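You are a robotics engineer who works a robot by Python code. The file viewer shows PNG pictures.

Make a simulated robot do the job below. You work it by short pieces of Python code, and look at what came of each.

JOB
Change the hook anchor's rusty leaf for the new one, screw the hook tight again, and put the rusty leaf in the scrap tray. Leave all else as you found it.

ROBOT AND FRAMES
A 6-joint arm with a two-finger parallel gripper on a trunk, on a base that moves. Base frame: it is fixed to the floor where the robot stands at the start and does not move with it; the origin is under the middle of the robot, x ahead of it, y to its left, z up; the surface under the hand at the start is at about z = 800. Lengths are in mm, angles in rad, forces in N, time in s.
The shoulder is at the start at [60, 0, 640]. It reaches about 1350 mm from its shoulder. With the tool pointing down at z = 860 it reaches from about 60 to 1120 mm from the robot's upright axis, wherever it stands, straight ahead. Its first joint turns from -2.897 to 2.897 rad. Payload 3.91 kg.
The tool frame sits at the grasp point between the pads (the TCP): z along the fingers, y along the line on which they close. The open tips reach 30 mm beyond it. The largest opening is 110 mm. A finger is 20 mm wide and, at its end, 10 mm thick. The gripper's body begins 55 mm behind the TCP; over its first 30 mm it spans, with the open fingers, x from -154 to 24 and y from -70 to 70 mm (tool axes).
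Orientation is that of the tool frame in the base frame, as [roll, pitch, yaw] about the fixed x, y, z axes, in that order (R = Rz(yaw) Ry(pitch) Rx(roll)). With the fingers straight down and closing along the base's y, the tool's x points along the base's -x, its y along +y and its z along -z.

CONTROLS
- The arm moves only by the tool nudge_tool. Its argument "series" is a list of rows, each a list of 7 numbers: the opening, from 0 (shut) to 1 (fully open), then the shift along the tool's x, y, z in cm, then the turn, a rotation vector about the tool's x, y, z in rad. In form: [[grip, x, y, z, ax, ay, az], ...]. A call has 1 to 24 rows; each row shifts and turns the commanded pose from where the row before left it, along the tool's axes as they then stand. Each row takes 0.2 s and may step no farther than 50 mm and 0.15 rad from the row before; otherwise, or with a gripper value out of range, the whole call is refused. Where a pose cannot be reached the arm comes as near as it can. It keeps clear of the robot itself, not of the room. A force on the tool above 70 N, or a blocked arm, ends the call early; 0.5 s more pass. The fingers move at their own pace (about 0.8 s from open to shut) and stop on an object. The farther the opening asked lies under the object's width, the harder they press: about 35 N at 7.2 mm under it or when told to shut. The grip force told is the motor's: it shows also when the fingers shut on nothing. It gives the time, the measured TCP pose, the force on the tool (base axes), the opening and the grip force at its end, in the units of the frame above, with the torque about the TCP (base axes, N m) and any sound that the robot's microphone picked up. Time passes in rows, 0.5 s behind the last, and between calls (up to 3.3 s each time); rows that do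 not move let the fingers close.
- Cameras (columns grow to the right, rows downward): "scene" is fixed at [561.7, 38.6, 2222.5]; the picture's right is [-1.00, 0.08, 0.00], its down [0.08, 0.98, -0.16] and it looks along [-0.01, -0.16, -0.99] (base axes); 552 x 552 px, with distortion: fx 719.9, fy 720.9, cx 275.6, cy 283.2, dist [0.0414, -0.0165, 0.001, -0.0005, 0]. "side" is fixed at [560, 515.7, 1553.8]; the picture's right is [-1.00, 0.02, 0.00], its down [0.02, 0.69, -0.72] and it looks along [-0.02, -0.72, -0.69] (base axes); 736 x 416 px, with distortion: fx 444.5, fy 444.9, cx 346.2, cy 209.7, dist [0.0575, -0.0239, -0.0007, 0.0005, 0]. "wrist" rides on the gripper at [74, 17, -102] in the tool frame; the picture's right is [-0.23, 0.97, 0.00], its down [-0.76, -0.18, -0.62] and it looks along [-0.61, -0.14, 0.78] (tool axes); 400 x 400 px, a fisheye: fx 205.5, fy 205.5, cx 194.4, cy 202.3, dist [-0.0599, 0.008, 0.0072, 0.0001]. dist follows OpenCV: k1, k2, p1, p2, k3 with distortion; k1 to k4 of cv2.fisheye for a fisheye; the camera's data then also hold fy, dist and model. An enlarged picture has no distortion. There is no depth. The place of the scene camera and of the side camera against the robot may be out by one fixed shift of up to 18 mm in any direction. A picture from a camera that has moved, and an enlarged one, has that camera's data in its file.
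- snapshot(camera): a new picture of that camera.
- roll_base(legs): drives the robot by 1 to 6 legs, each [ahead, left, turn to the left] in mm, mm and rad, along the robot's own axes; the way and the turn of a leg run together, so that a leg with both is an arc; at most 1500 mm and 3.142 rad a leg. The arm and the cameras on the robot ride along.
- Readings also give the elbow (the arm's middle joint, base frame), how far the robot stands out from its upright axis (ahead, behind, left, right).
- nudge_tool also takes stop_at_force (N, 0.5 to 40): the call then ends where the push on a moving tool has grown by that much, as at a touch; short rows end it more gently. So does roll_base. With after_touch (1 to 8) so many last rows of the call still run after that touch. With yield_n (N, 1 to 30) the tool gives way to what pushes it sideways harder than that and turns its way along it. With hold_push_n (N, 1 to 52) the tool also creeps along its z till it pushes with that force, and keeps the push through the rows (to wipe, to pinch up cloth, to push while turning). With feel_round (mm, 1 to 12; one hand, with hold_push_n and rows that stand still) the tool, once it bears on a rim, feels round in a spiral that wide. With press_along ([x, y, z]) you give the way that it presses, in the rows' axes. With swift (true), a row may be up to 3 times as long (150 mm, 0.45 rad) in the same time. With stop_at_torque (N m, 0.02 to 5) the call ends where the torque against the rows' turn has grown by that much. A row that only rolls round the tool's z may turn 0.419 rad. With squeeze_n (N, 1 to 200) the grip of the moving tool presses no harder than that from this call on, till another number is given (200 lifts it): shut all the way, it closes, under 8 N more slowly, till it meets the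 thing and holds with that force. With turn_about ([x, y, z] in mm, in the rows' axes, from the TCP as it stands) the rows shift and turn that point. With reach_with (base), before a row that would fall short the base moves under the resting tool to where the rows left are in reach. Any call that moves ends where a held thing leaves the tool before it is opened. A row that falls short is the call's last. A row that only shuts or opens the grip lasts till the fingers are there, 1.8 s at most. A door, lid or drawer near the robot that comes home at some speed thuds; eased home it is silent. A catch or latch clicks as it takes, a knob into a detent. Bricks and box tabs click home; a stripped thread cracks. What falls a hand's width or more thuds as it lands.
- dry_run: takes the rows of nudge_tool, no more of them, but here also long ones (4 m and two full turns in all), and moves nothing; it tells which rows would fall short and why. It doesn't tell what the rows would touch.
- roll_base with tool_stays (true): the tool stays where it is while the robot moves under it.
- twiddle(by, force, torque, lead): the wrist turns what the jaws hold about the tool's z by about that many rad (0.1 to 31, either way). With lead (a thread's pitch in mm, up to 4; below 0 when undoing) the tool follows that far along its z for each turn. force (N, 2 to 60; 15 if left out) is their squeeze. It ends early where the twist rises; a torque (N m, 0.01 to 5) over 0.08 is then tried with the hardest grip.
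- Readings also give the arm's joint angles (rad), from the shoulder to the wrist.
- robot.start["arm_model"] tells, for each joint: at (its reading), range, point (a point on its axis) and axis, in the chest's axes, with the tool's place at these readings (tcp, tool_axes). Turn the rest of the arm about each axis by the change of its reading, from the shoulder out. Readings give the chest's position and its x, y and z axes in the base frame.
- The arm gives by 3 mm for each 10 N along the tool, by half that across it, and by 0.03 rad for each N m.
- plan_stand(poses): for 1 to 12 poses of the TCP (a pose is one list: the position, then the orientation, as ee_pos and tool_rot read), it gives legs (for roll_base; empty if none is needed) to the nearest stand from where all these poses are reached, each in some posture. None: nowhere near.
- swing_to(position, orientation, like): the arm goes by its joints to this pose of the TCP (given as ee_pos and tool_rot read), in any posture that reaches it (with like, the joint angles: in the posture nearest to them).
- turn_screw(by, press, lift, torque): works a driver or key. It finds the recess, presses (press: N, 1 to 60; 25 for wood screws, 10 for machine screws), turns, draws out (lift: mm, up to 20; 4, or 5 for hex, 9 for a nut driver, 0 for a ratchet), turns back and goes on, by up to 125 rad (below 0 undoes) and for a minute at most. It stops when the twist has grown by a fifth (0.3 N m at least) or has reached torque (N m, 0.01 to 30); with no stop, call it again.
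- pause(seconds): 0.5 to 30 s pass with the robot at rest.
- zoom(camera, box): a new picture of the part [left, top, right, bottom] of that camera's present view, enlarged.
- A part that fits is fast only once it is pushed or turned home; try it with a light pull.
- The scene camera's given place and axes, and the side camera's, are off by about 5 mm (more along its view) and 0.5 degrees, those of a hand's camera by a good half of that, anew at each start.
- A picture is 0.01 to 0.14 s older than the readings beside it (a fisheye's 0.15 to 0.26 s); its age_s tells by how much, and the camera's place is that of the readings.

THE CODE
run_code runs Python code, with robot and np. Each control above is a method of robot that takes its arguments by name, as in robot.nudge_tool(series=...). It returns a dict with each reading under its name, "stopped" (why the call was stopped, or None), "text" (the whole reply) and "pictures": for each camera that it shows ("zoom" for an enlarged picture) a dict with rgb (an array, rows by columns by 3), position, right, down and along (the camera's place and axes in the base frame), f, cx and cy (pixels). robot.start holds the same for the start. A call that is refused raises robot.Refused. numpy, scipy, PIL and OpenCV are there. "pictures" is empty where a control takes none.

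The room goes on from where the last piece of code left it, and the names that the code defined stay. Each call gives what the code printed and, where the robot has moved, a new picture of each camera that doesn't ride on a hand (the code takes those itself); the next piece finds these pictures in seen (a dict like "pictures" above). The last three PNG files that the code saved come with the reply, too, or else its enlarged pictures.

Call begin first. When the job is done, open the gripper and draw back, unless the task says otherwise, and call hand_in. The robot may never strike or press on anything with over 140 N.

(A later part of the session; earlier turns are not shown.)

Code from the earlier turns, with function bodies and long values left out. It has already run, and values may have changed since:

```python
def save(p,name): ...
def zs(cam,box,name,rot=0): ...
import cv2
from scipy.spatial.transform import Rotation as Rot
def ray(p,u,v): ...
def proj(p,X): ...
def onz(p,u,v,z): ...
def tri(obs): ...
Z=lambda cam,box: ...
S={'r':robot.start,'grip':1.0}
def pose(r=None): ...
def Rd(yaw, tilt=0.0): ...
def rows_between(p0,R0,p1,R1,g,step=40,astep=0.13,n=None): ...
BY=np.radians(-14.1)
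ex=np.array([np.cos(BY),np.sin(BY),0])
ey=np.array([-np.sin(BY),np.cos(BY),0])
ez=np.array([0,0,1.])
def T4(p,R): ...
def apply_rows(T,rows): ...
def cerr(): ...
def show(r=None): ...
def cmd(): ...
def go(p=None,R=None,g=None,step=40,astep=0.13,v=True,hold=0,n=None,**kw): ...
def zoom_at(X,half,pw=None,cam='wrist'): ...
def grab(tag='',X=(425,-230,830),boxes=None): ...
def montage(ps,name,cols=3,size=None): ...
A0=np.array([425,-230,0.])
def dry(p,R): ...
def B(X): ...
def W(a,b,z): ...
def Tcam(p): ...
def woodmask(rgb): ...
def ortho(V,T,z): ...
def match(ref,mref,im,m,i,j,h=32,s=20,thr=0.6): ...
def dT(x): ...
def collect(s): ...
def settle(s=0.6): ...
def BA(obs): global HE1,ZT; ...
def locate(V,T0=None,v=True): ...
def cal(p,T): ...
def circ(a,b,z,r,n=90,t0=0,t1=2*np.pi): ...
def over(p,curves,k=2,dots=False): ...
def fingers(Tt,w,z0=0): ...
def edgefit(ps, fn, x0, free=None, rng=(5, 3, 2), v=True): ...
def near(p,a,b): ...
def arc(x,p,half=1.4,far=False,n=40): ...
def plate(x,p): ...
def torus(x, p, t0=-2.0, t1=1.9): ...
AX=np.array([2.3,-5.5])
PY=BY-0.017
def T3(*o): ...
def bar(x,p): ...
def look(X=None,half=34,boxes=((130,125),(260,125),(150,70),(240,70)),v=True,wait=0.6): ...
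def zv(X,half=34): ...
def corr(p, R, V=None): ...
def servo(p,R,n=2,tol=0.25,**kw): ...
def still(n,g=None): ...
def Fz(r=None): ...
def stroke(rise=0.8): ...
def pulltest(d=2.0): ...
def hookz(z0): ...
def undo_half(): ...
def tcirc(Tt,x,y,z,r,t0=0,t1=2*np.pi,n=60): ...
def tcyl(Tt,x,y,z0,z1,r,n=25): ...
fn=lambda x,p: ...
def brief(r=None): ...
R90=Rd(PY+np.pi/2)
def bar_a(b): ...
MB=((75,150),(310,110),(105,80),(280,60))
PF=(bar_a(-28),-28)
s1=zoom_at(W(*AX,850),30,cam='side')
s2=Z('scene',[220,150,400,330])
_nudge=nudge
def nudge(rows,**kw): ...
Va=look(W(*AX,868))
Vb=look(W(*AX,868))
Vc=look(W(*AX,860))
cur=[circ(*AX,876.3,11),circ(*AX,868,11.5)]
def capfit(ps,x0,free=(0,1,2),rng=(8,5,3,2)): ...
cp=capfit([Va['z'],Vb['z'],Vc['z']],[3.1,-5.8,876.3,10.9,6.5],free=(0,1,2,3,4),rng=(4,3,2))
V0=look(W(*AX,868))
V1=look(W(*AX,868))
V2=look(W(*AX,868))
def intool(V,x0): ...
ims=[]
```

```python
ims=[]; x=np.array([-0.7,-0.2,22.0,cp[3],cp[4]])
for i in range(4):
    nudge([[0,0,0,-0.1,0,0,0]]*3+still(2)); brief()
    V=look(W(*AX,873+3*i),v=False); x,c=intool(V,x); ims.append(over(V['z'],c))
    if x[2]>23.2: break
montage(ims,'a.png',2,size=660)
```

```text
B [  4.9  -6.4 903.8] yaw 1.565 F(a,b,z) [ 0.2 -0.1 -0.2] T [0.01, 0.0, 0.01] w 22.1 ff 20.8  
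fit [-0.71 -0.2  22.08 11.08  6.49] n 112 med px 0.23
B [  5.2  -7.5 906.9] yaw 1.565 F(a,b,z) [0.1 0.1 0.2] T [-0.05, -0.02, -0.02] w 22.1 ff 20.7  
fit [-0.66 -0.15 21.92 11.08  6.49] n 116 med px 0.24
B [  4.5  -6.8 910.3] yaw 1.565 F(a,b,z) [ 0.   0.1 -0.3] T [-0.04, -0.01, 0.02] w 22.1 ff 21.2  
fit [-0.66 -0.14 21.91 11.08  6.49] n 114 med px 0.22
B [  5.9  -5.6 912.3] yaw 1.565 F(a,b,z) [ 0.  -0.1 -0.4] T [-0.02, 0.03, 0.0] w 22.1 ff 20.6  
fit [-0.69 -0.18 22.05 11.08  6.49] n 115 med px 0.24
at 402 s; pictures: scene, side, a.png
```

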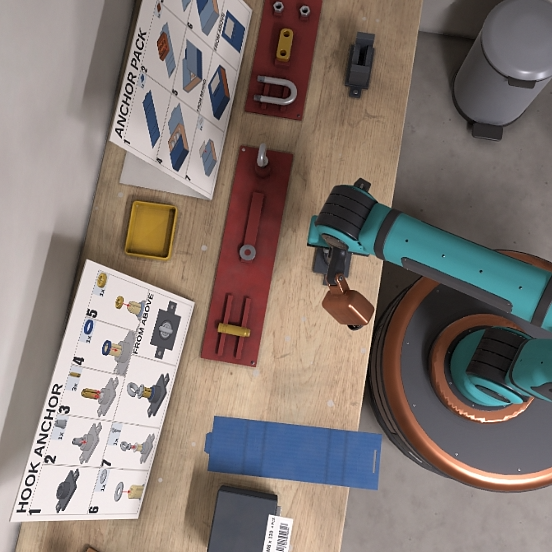

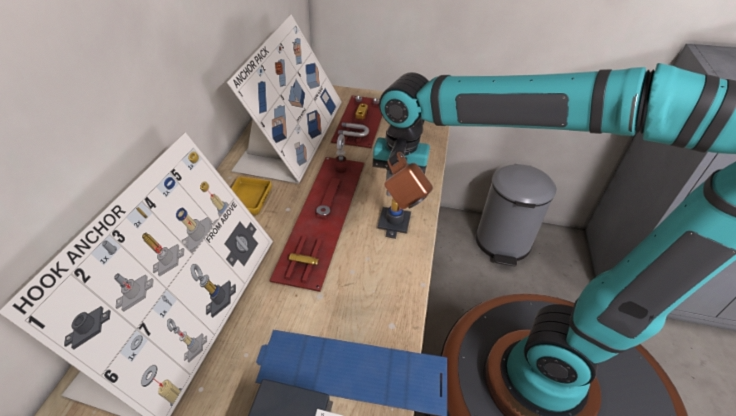

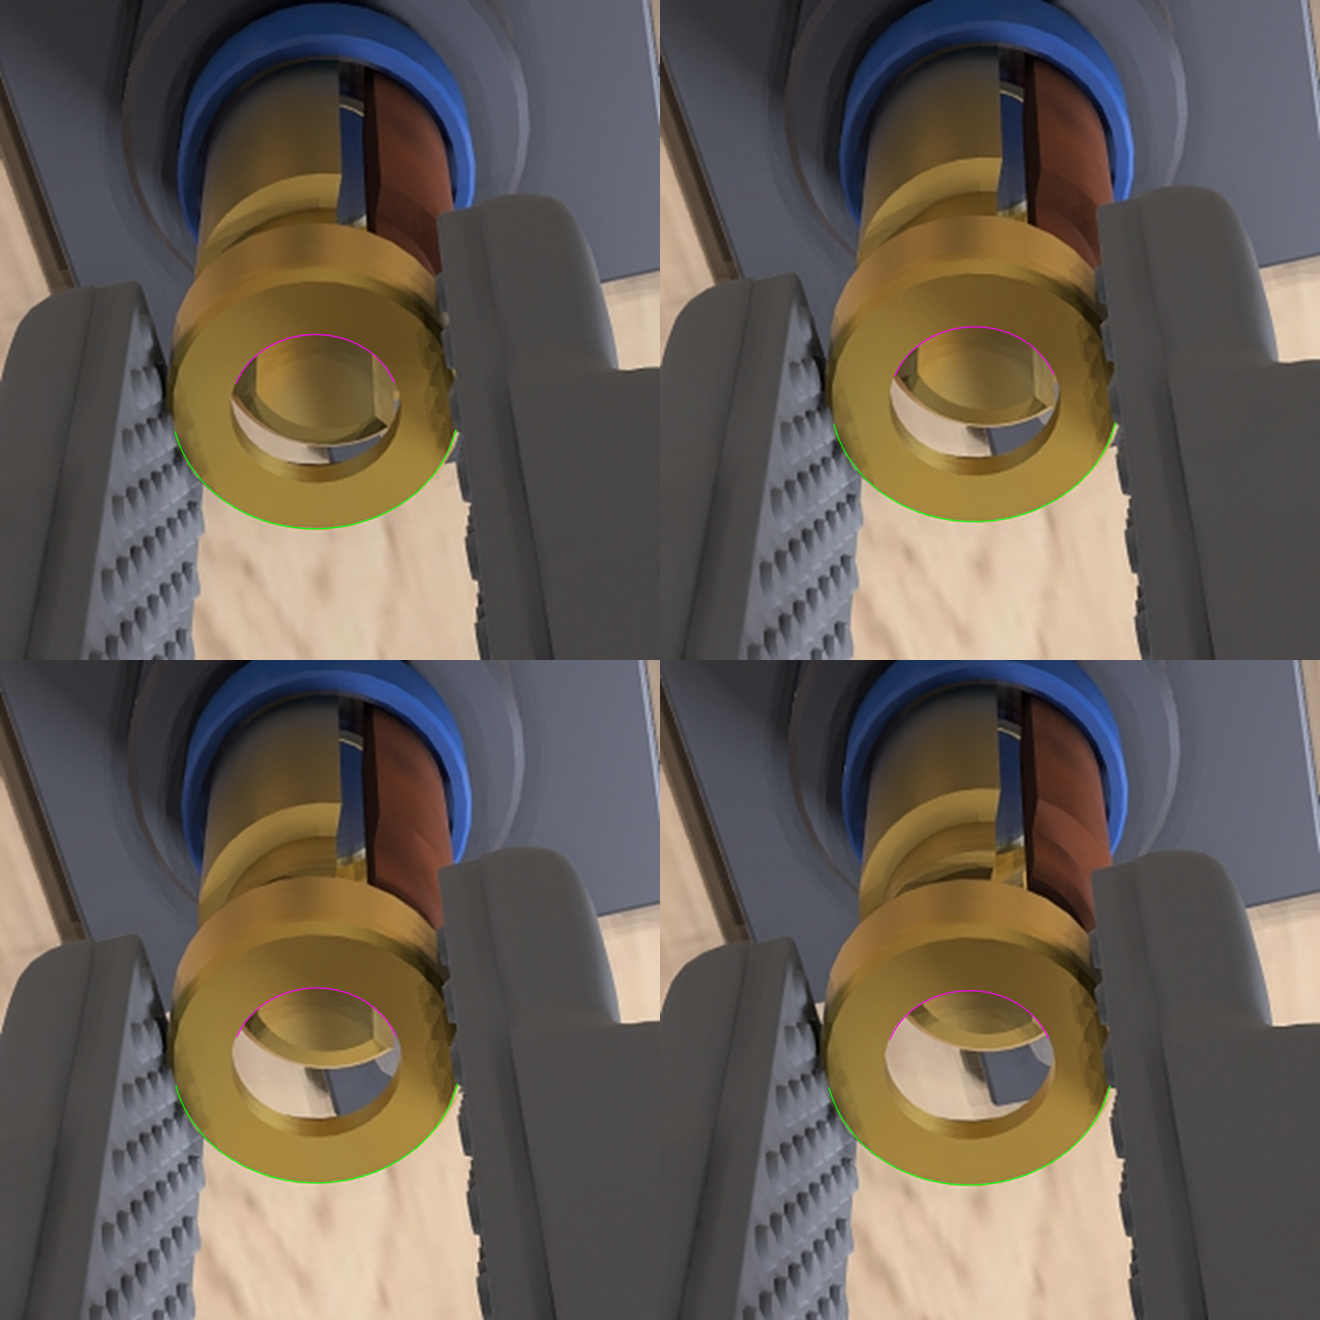

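```python
go(W(40,-10,915),R90,step=4,v=False); brief()
go(W(*PF,860),R90,step=6,v=False); brief()
V=servo(W(*PF,852),R90,n=1,X=W(*PF,825),boxes=MB)
x,c=intool(V,x); im=over(V['z'],c)
p=corr(W(*PF,841),R90)[0]; go(p,None,step=0.8,v=False,stop_at_force=2.5); brief()
V2=look(W(*PF,817),boxes=MB); brief(); x,c=intool(V2,x)
montage([im,over(V2['z'],c)],'a.png',2,size=700)
```

```text
B [ 39.   -9.9 915.5] yaw 1.574 F(a,b,z) [ 0.3 -0.4  0.1] T [-0.01, -0.03, -0.01] w 22.1 ff 20.8  
B [173.1 -26.4 860.6] yaw 1.574 F(a,b,z) [ 0.1 -0.3  0.8] T [0.01, -0.02, -0.01] w 22.1 ff 20.6  
locate n 92 med 0.05 TCP(bench) [170.81 -26.95 859.73] -cmd [-1.53  1.05 -0.27] rot-cmd [4.6 0.6 2.2]
locate n 79 med 0.05 TCP(bench) [172.64 -28.02 852.29] -cmd [-1.24  1.03  0.02] rot-cmd [9.3 1.4 4.3]
servo left [ 0.29 -0.02  0.29] [4.6 0.8 2.1]
fit [-0.34 -0.03 21.19 11.08  6.49] n 118 med px 0.24
B [173.4 -27.6 844.8] yaw 1.574 F(a,b,z) [ 0.  -0.2  1.4] T [-0.01, -0.03, 0.03] w 22.1 ff 20.6 stopped in row 13: the force on the tool changed by as much  
locate n 69 med 0.06 TCP(bench) [172.34 -27.53 844.22] -cmd [-1.11  0.04 -0.58] rot-cmd [ 1.5  1.4 -1. ]
B [173.3 -27.5 844.8] yaw 1.574 F(a,b,z) [ 0.6 -0.6  1.2] T [0.0, -0.02, -0.04] w 22.1 ff 20.7  
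fit [-0.63 -0.12 21.66 11.08  6.49] n 117 med px 0.24
at 416 s; pictures: scene, side, a.png
```

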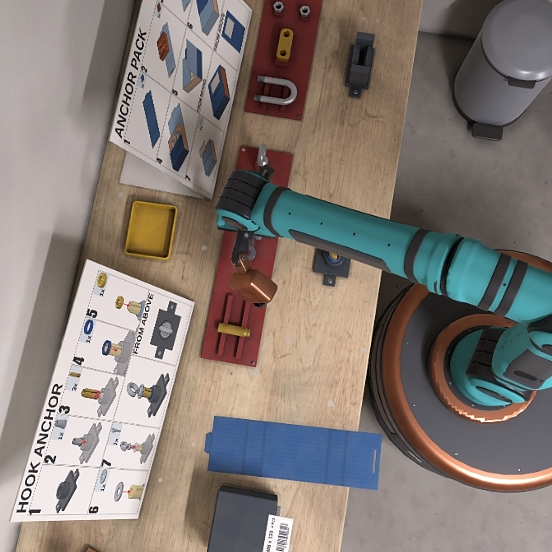

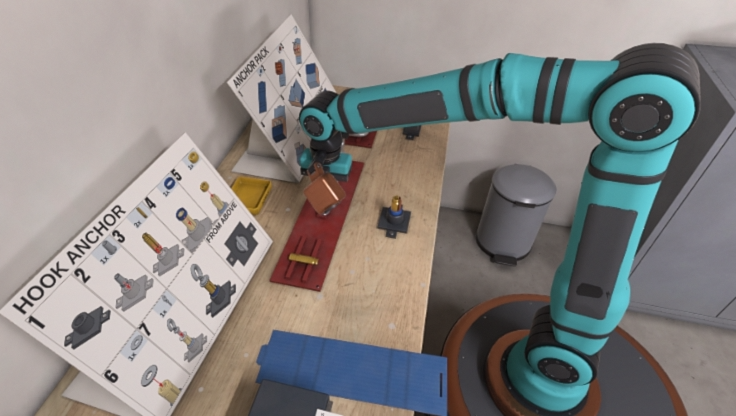

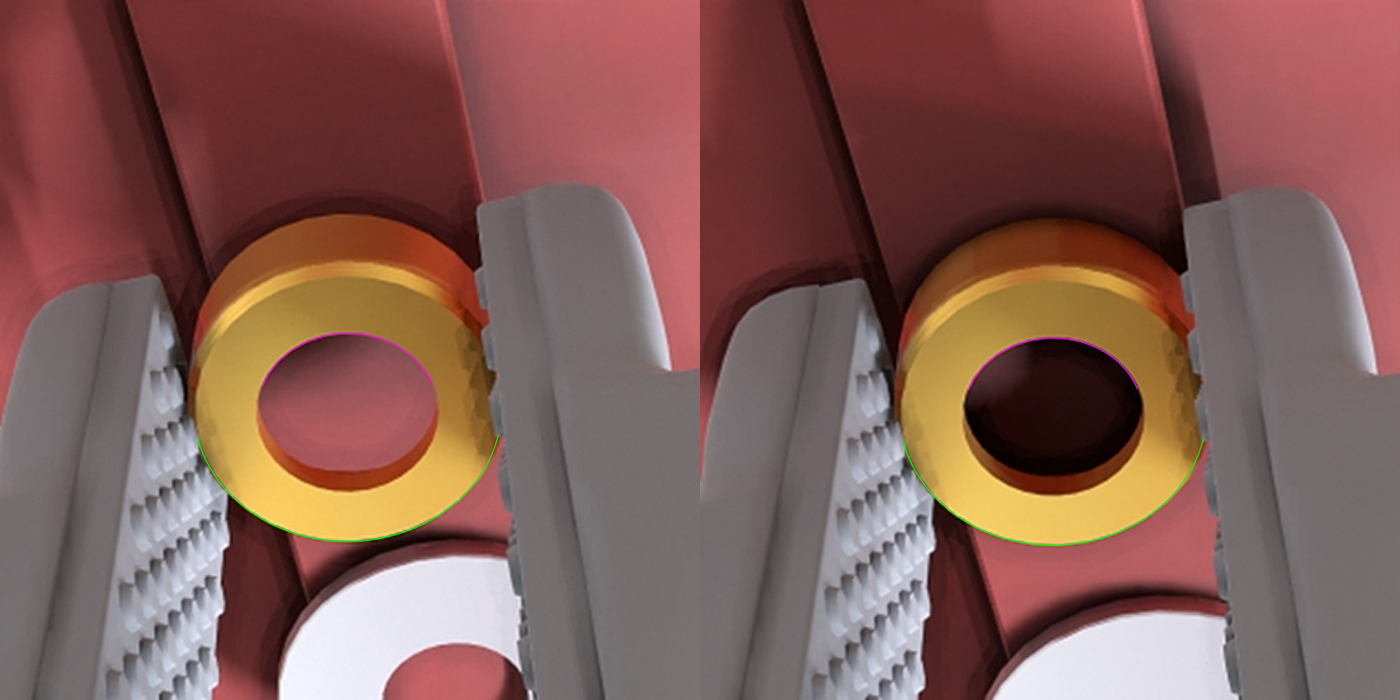

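```python
nudge(still(2,27/110)); nudge(still(2,36/110)); brief()
nudge([[36/110,0,0,-0.5,0,0,0]]*4)
V=look(W(*PF,818),boxes=MB)
cb_=capfit([V['z']],[172.3,-27,822.3,cp[3],cp[4]]); im=over(V['z'],[circ(*cb_[:4])])
go(W(*PF,950),R90,step=20,v=False)
go(W(*AX,950),R90,g=60/110,step=30,v=False)
go(W(*AX,915),R90,step=20,v=False)
Va=look(W(*AX,865))
go(W(AX[0]+70,AX[1]-17,915),Rd(PY),step=20,v=False)
Vt=look(W(*AX,865))
go(W(*AX,915),Rd(PY),step=20,v=False)
Vb=look(W(*AX,865))
go(W(*AX,915),Rd(PY-np.pi/2),step=20,v=False)
Vd=look(W(*AX,865))
go(W(*AX,945),Rd(PY),step=20,v=False)
go(W(-60,AX[1],945),Rd(PY,0.7),step=20,v=False)
go(W(-45,AX[1],890),Rd(PY,0.7),step=20,v=False)
Vc=look(W(*AX,857))
montage([im]+[over(v['z'],[]) for v in (Va,Vt,Vb,Vd,Vc)],'a.png',3,size=660)
```

```text
B [173.8 -27.2 844.5] yaw 1.571 F(a,b,z) [ 0.2 -0.1  0.1] T [-0.01, 0.0, 0.0] w 35.9 ff 0.0  
locate n 98 med 0.05 TCP(bench) [172.94 -27.21 864.11] -cmd [-0.49  0.43 -0.69] rot-cmd [-5.3  3.9 -1. ]
fit [172.36 -26.97 822.99  11.08   6.49] n 76 med px 0.22
locate n 117 med 0.04 TCP(bench) [  2.43  -4.6  913.82] -cmd [ 0.13  0.9  -1.18] rot-cmd [-3.4  2.8  2.3]
locate n 140 med 0.03 TCP(bench) [ 72.62 -22.   913.84] -cmd [ 0.32  0.5  -1.16] rot-cmd [ 0.2  3.6 -3. ]
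locate n 148 med 0.02 TCP(bench) [  2.37  -4.61 913.82] -cmd [ 0.07  0.89 -1.18] rot-cmd [ 0.4  3.9 -2.4]
locate n 126 med 0.02 TCP(bench) [  2.25  -4.14 913.91] -cmd [-0.05  1.36 -1.09] rot-cmd [-1.6  2.5  0.6]
locate n 129 med 0.03 TCP(bench) [-44.79  -3.34 889.12] -cmd [ 0.21  2.16 -0.88] rot-cmd [-4.6  3.1 -0.3]
at 441 s; pictures: scene, side, a.png
```

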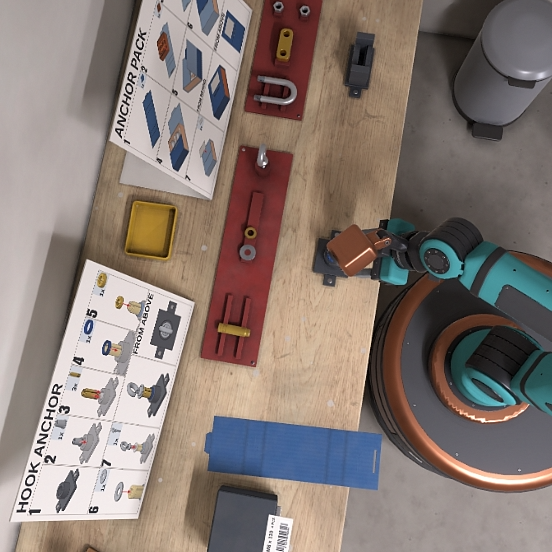

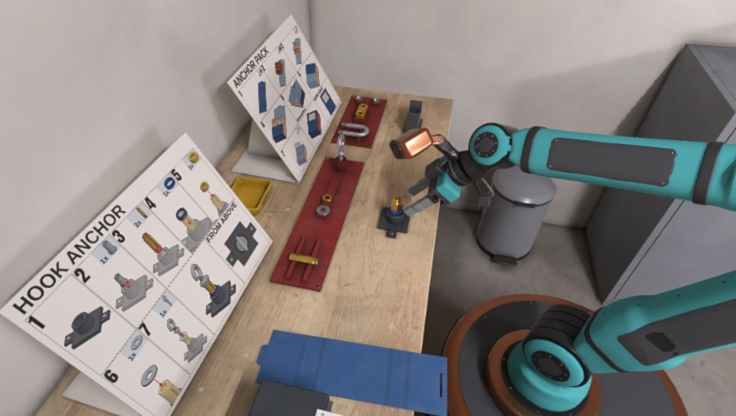

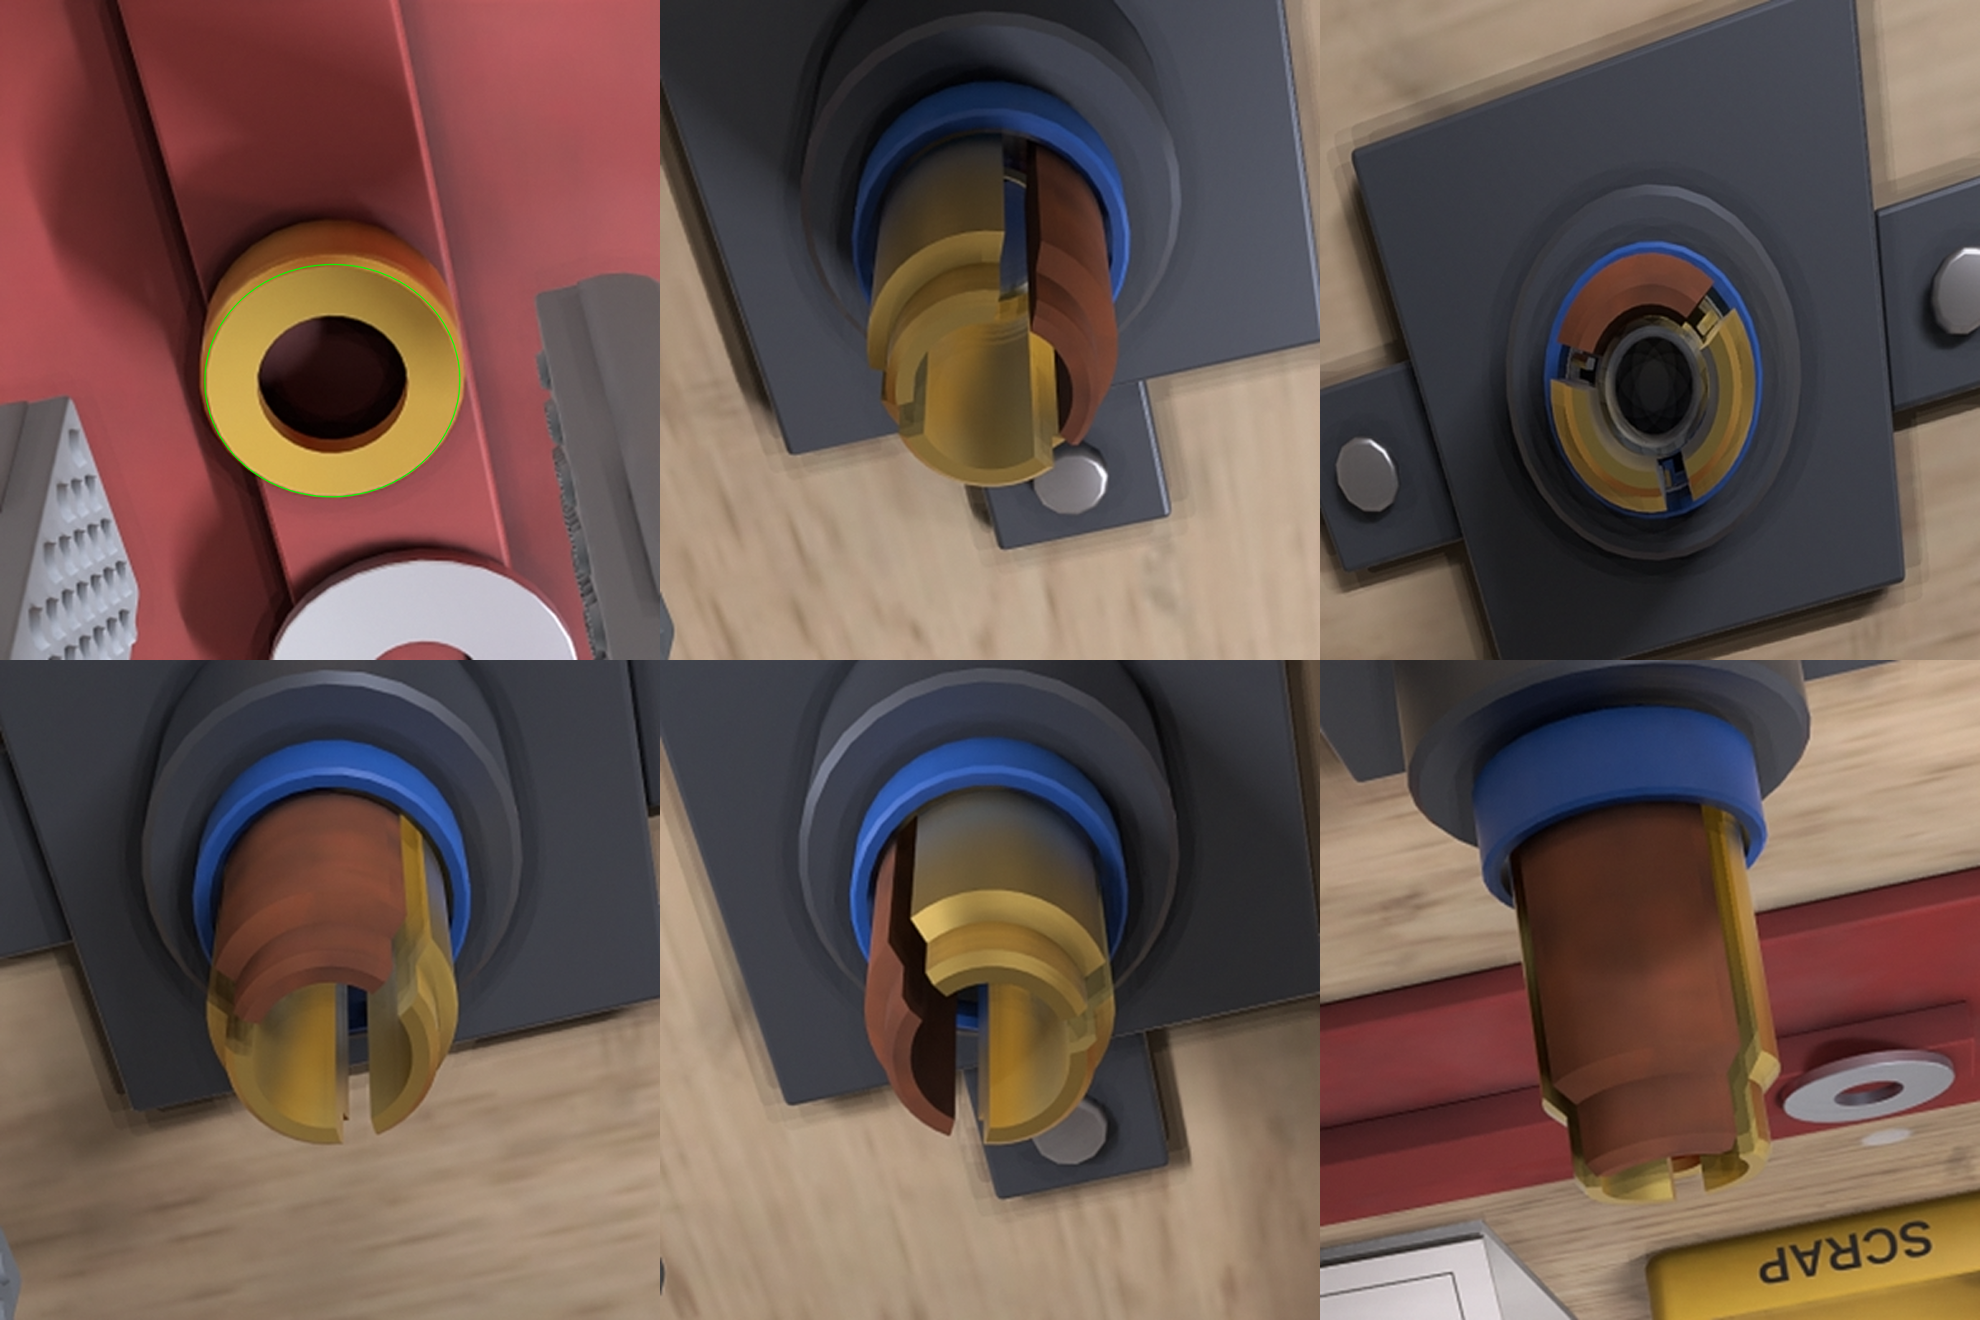

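```python
def rect(p,z,c=AX,half=20,res=0.05,grid=True,radii=()):
    g=np.arange(-half,half,res); a,b=np.meshgrid(g+c[0],g+c[1],indexing='ij')
    X=A0+a[...,None]*ex+b[...,None]*ey+z*ez
    uv=proj(p,X.reshape(-1,3)).reshape(*a.shape,2).astype(np.float32)
    im=cv2.remap(p['rgb'],uv[...,0],uv[...,1],cv2.INTER_CUBIC)
    im=(255*(im/255.)**0.7).astype(np.uint8); n=len(g)
    if grid:
        for k in range(-half,half+1,5):
            q=int((k+half)/res)
            for l in range(-half,half+1,5):
                cv2.drawMarker(im,(q,int((l+half)/res)),(0,255,0),cv2.MARKER_CROSS,7,1)
    for r in radii: cv2.circle(im,(n//2,n//2),int(r/res),(255,0,255),1,cv2.LINE_AA)
    return im  # rows: +a downward, cols: +b to the right
print(B(Vt['T'][:3,3]))
montage([rect(Vt['z'],865),rect(Vt['z'],836,radii=(11,12,14)),rect(Vb['z'],865),rect(Vb['z'],873.5)],'a.png',2)
```

```text
[   1.4    -4.18 1017.98]
at 441 s; pictures: a.png
```

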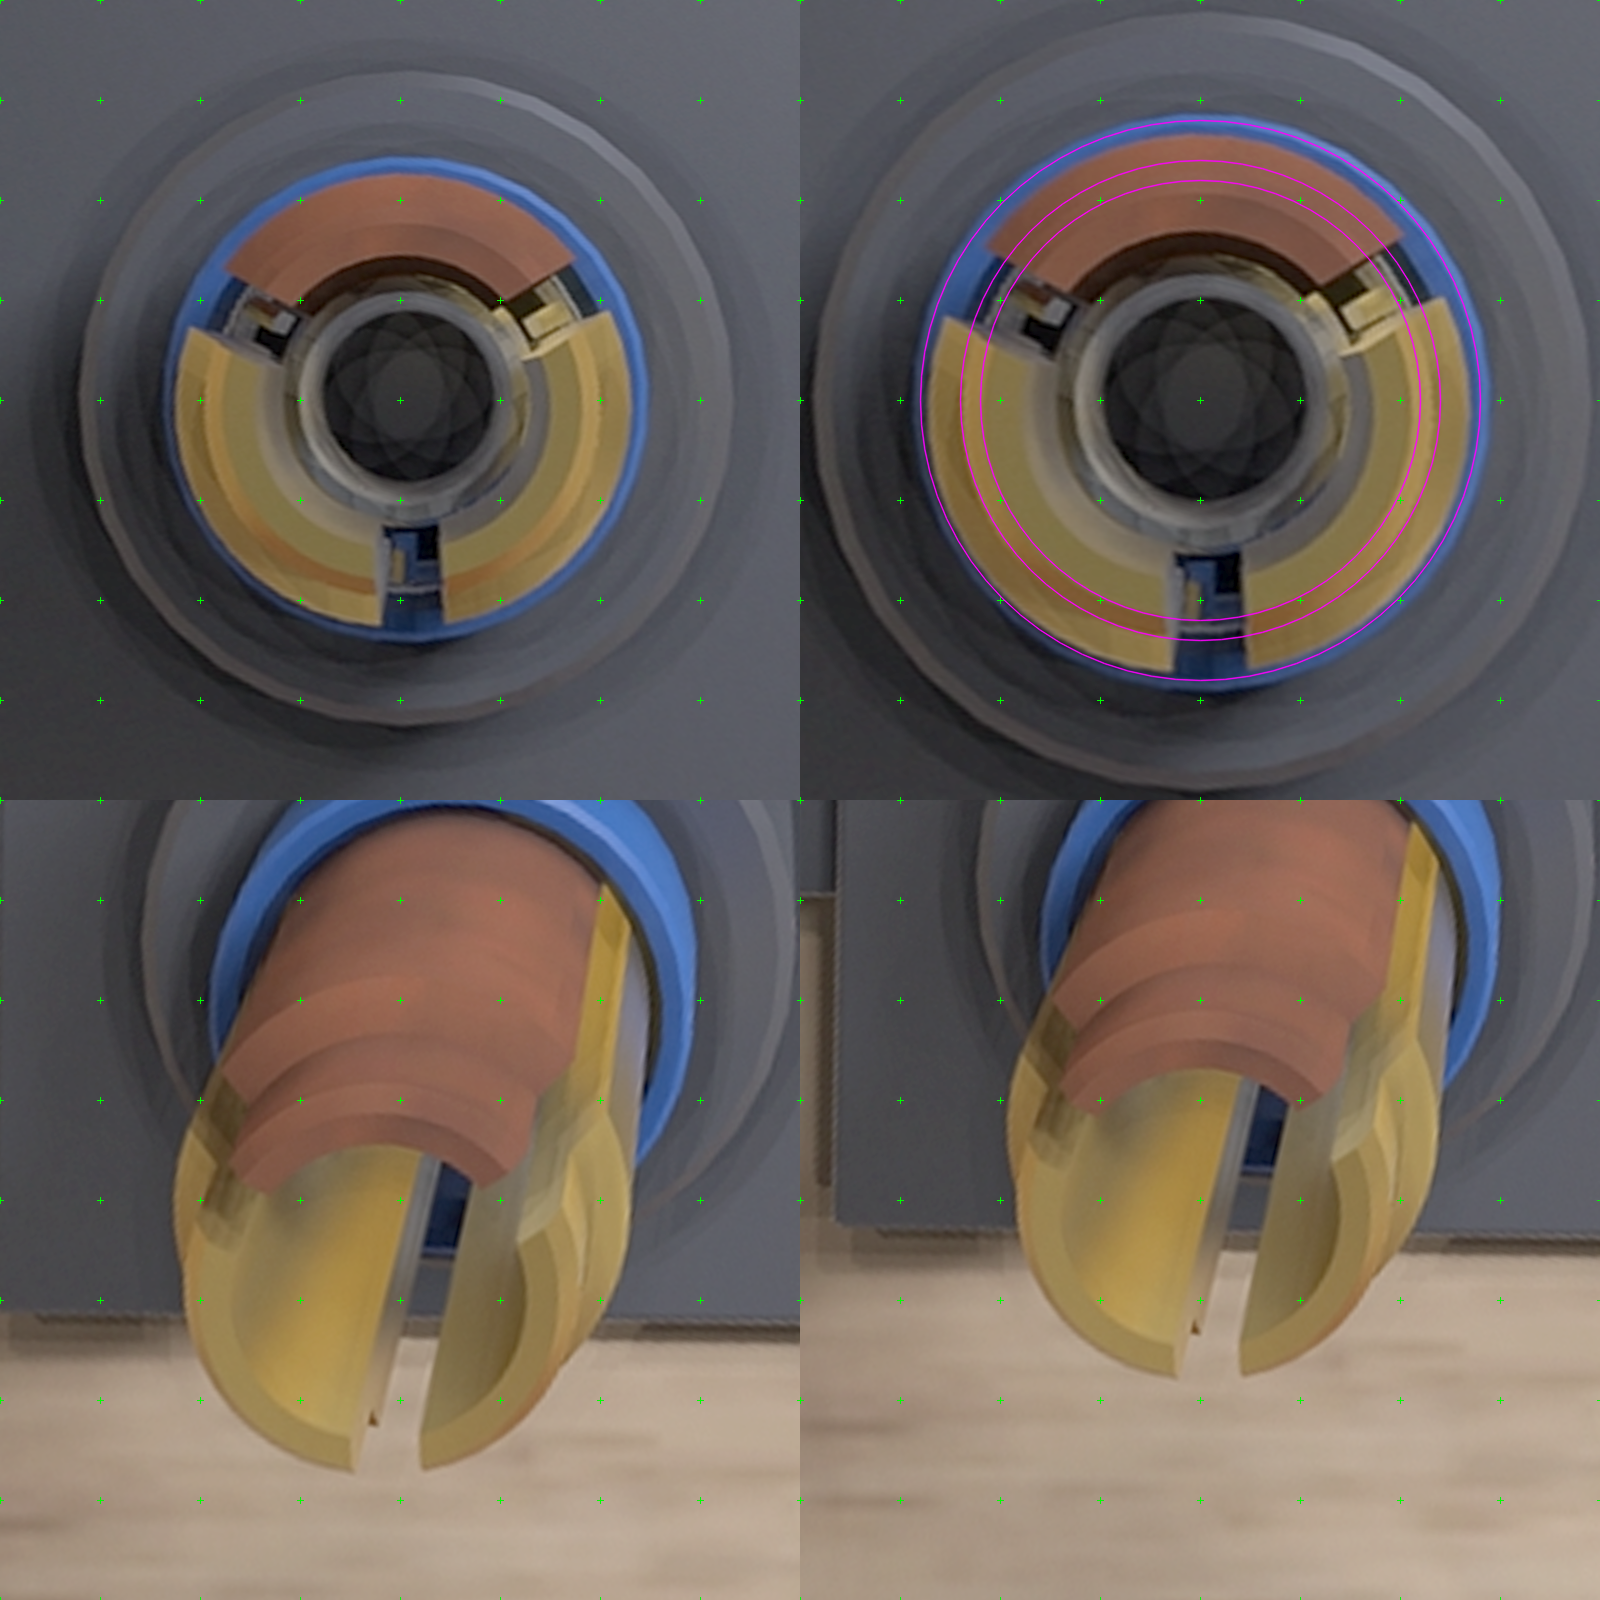

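```python
LY=BY+0.026; RL=Rd(LY); nl=-np.array([np.cos(LY),np.sin(LY),0])
go(W(-60,AX[1],945),Rd(PY,0.7),step=20,v=False)
PL=W(*AX,875)+15.0*nl
go(PL+60*ez,RL,g=32/110,step=20,v=False)
V=look()
go(*corr(PL+35*ez,RL),step=10,v=False)
V=look()
go(*corr(PL,RL),step=6,v=False)
def fine(p,R,n=6,tol=(0.2,0.3,0.6),gain=0.7,rtol=0.007,**kw):
    for i in range(n+1):
        V=look(v=False,**kw); e=B(V['Tt'][:3,3])-B(p); er=Rot.from_matrix(V['Tt'][:3,:3]@R.T).as_rotvec()
        print('  e',e.round(2),(er*1000).round(1))
        if ((np.abs(e)<tol).all() and np.abs(er).max()<rtol) or i==n: break
        p0,R0=cmd(); e=np.where(np.abs(e)<np.array(tol)*0.6,0,e); er=np.where(np.abs(er)<rtol*0.7,0,er)
        go(p0-gain*(e[0]*ex+e[1]*ey+e[2]*ez),Rot.from_rotvec(-gain*er).as_matrix()@R0,v=False)
    return V
V=fine(PL,RL,X=W(*AX,855))
nudge(still(3,23/110)); V=look(W(*AX,855)); brief()
def vline(a,b,z0,z1): return np.array([W(a,b,z) for z in np.linspace(z0,z1,5)])
cur=fingers(V['Tt'],S['r']['gripper_width'])+[vline(AX[0]-6.55,AX[1]-8.8,845,865),vline(AX[0]-7,AX[1]+8.8,845,865)]
s1=zoom_at(W(*AX,850),18,cam='side')
montage([over(V['z'],cur),s1],'a.png',2,size=800)
```

```text
locate n 169 med 0.02 TCP(bench) [-12.37  -4.66 933.89] -cmd [ 0.33  1.23 -1.11] rot-cmd [-4.1  1.7 -1.2]
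locate n 132 med 0.02 TCP(bench) [-13.35  -5.54 909.65] -cmd [-0.32  1.58 -1.45] rot-cmd [-8.3  2.8 -2.4]
  e [-0.11 -0.24  0.1 ] [ 5.   1.6 -1.2]
locate n 90 med 0.02 TCP(bench) [-12.83  -6.44 875.08] -cmd [-0.46  1.03 -1.37] rot-cmd [-2.8  5.5 -3.6]
B [-12.8  -7.  875.2] yaw 0.042 F(a,b,z) [-0.2  0.1 -0. ] T [0.0, 0.0, 0.01] w 23.2 ff 0.1
at 450 s; pictures: scene, side, a.png
```

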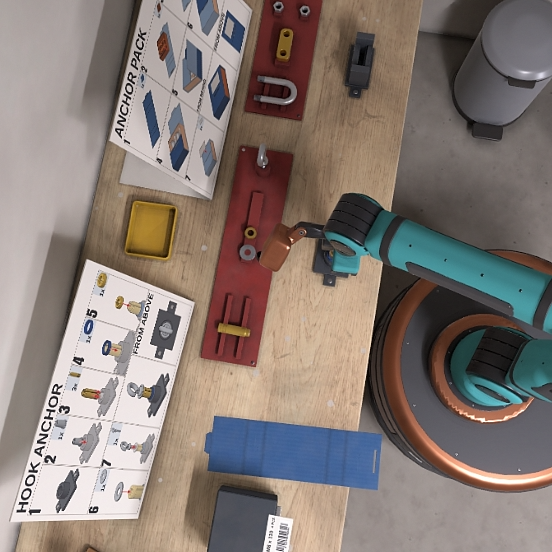

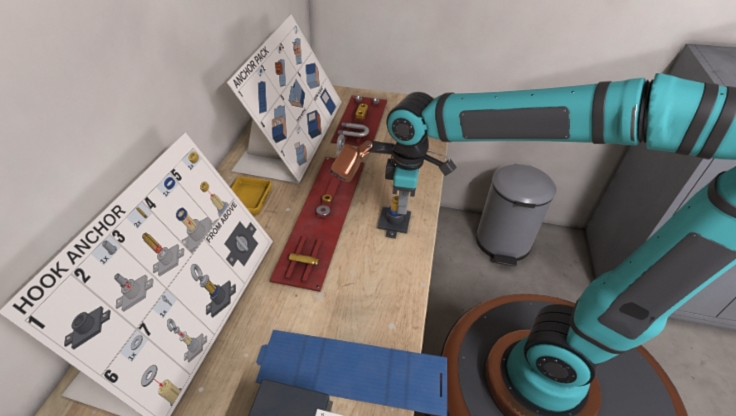

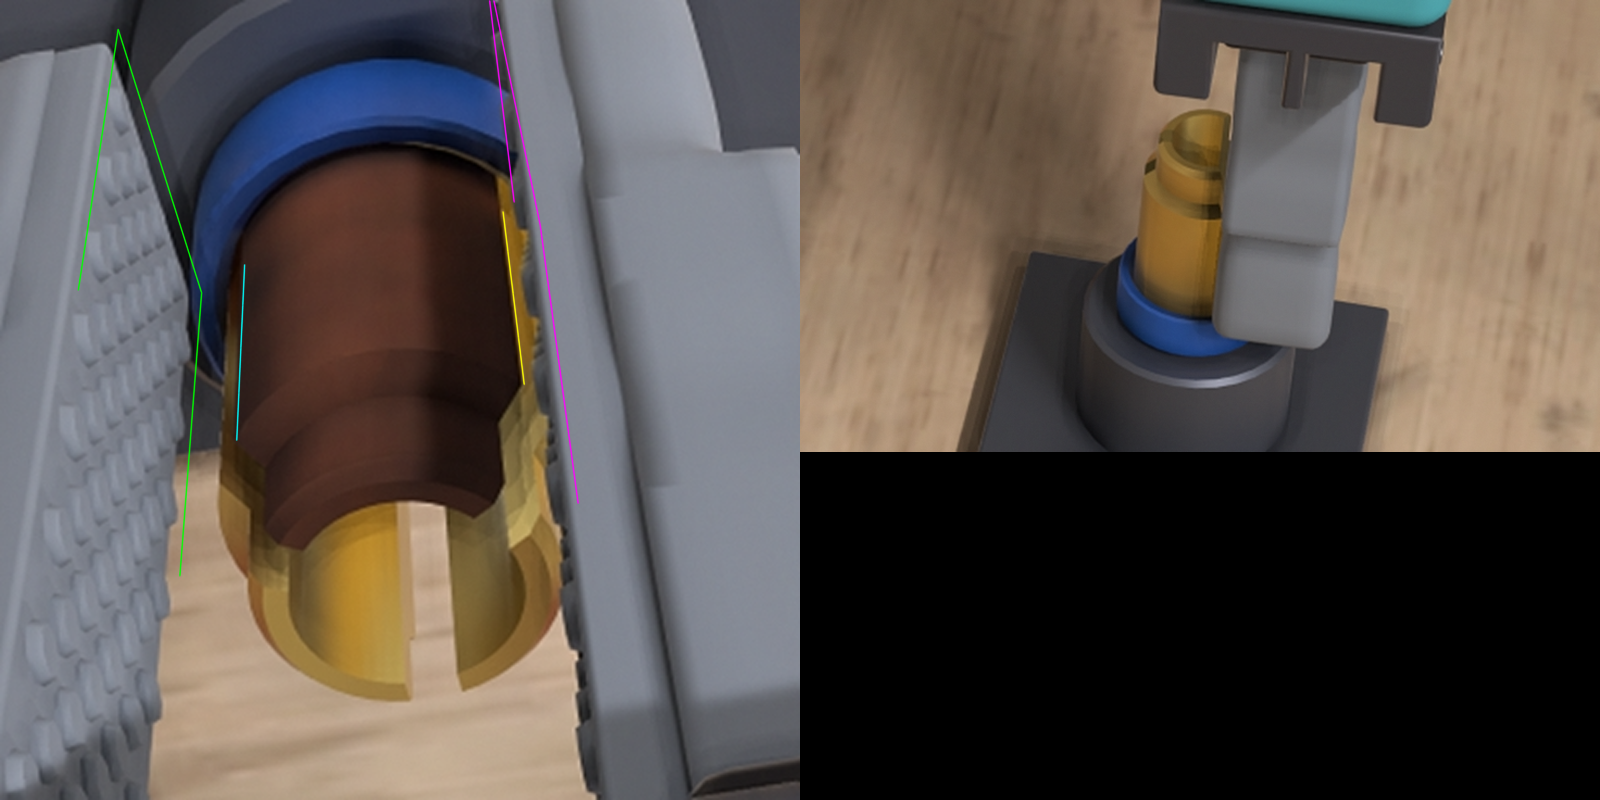

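```python
PL=W(*AX,875)+14.8*nl
V=fine(PL,RL,tol=(0.2,0.25,0.8))
nudge(still(8,0),squeeze_n=7); brief()
V=look(W(*AX,855)); brief()
s1=zoom_at(W(*AX,850),18,cam='side')
montage([over(V['z'],fingers(V['Tt'],S['r']['gripper_width'])),s1],'a.png',2,size=800)
```

```text
e [-0.34 -0.56  0.08] [ 5.4  2.6 -1.2]
  e [ 0.11 -0.16  0.03] [ 5.3  2.6 -1.3]
B [-11.5  -5.8 874.8] yaw 0.042 F(a,b,z) [ 0.5 -0.4 -0. ] T [-0.07, -0.02, -0.02] w 17.1 ff 8.2  
locate n 91 med 0.02 TCP(bench) [-12.7   -5.81 874.99] -cmd [-0.56  1.27 -1.47] rot-cmd [-3.7  0.2 -4.3]
B [-11.5  -5.8 874.8] yaw 0.042 F(a,b,z) [ 0.9 -0.8  0.1] T [-0.08, -0.06, -0.04] w 17.1 ff 7.9
at 455 s; pictures: scene, side, a.png
```

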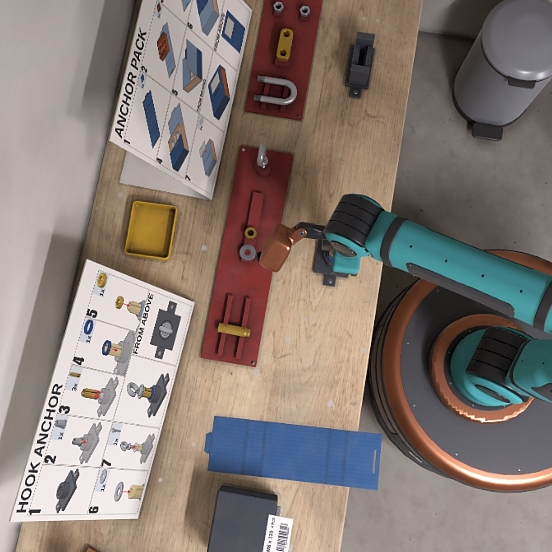

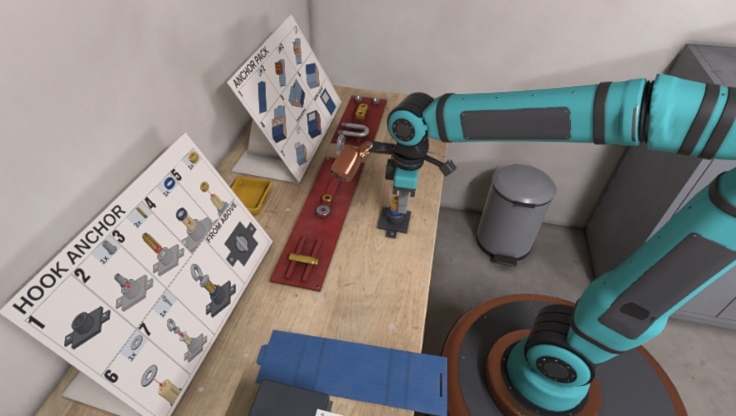

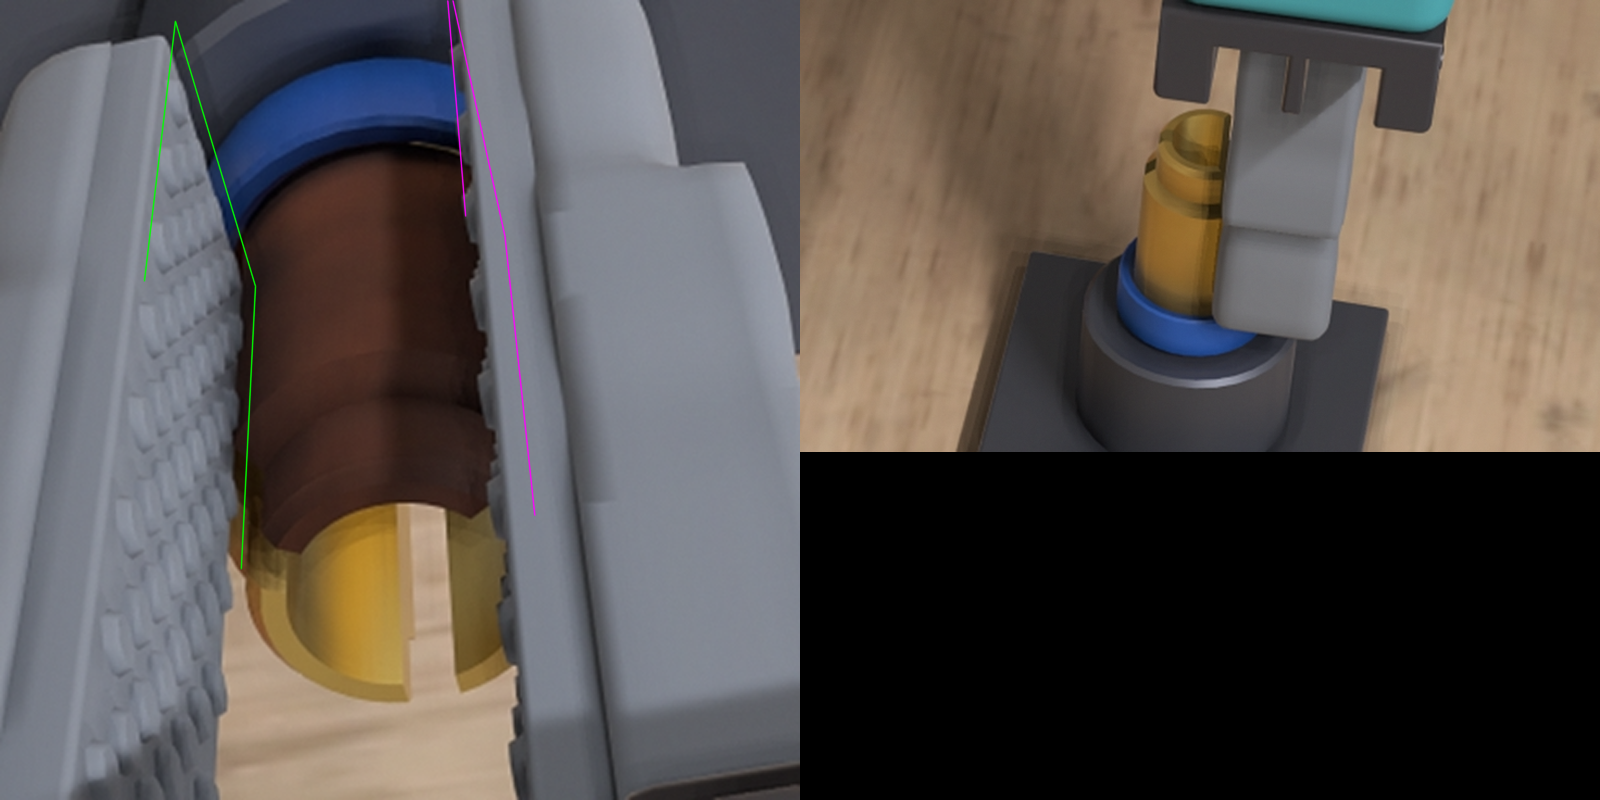

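```python
nudge(still(4,0),squeeze_n=13); brief()
ims=[]
for dz in (4,10,16):
    go(corr(PL+dz*ez,RL)[0],None,step=1,v=False,hold=3,stop_at_force=4); brief()
    V=look(W(*AX,850),40); ims+= [V['z'],zoom_at(W(*AX,855),20,cam='side')]
    if S['log'][-1][1]['stopped']: break
montage(ims[::2]+ims[1::2],'a.png',len(ims)//2,size=640)
```

```text
B [-11.7  -7.4 875.8] yaw 0.042 F(a,b,z) [-0.5  0.2  0.4] T [-0.02, 0.05, 0.04] w 16.8 ff 10.4  
B [-12.2  -6.  879.1] yaw 0.038 F(a,b,z) [ 0.7 -0.3 -0. ] T [0.0, -0.06, 0.0] w 16.8 ff 10.6  
locate n 95 med 0.02 TCP(bench) [-12.53  -6.2  879.12] -cmd [-0.59  0.95 -1.35] rot-cmd [-1.7  4.7 -5.1]
B [-12.8  -5.7 884.9] yaw 0.046 F(a,b,z) [ 1.1 -0.9 -0.7] T [-0.08, -0.03, 0.0] w 16.8 ff 10.1  
locate n 104 med 0.02 TCP(bench) [-12.44  -5.65 885.16] -cmd [-0.54  1.19 -1.19] rot-cmd [-4.1  5.3  0.7]
B [-11.5  -6.5 891.7] yaw 0.046 F(a,b,z) [ 0.3 -0.3 -0.7] T [-0.03, 0.02, 0.0] w 16.8 ff 10.3  
locate n 112 med 0.02 TCP(bench) [-12.36  -5.82 891.58] -cmd [-0.4   1.26 -0.6 ] rot-cmd [-1.5  6.6  1.2]
at 465 s; pictures: scene, side, a.png
```

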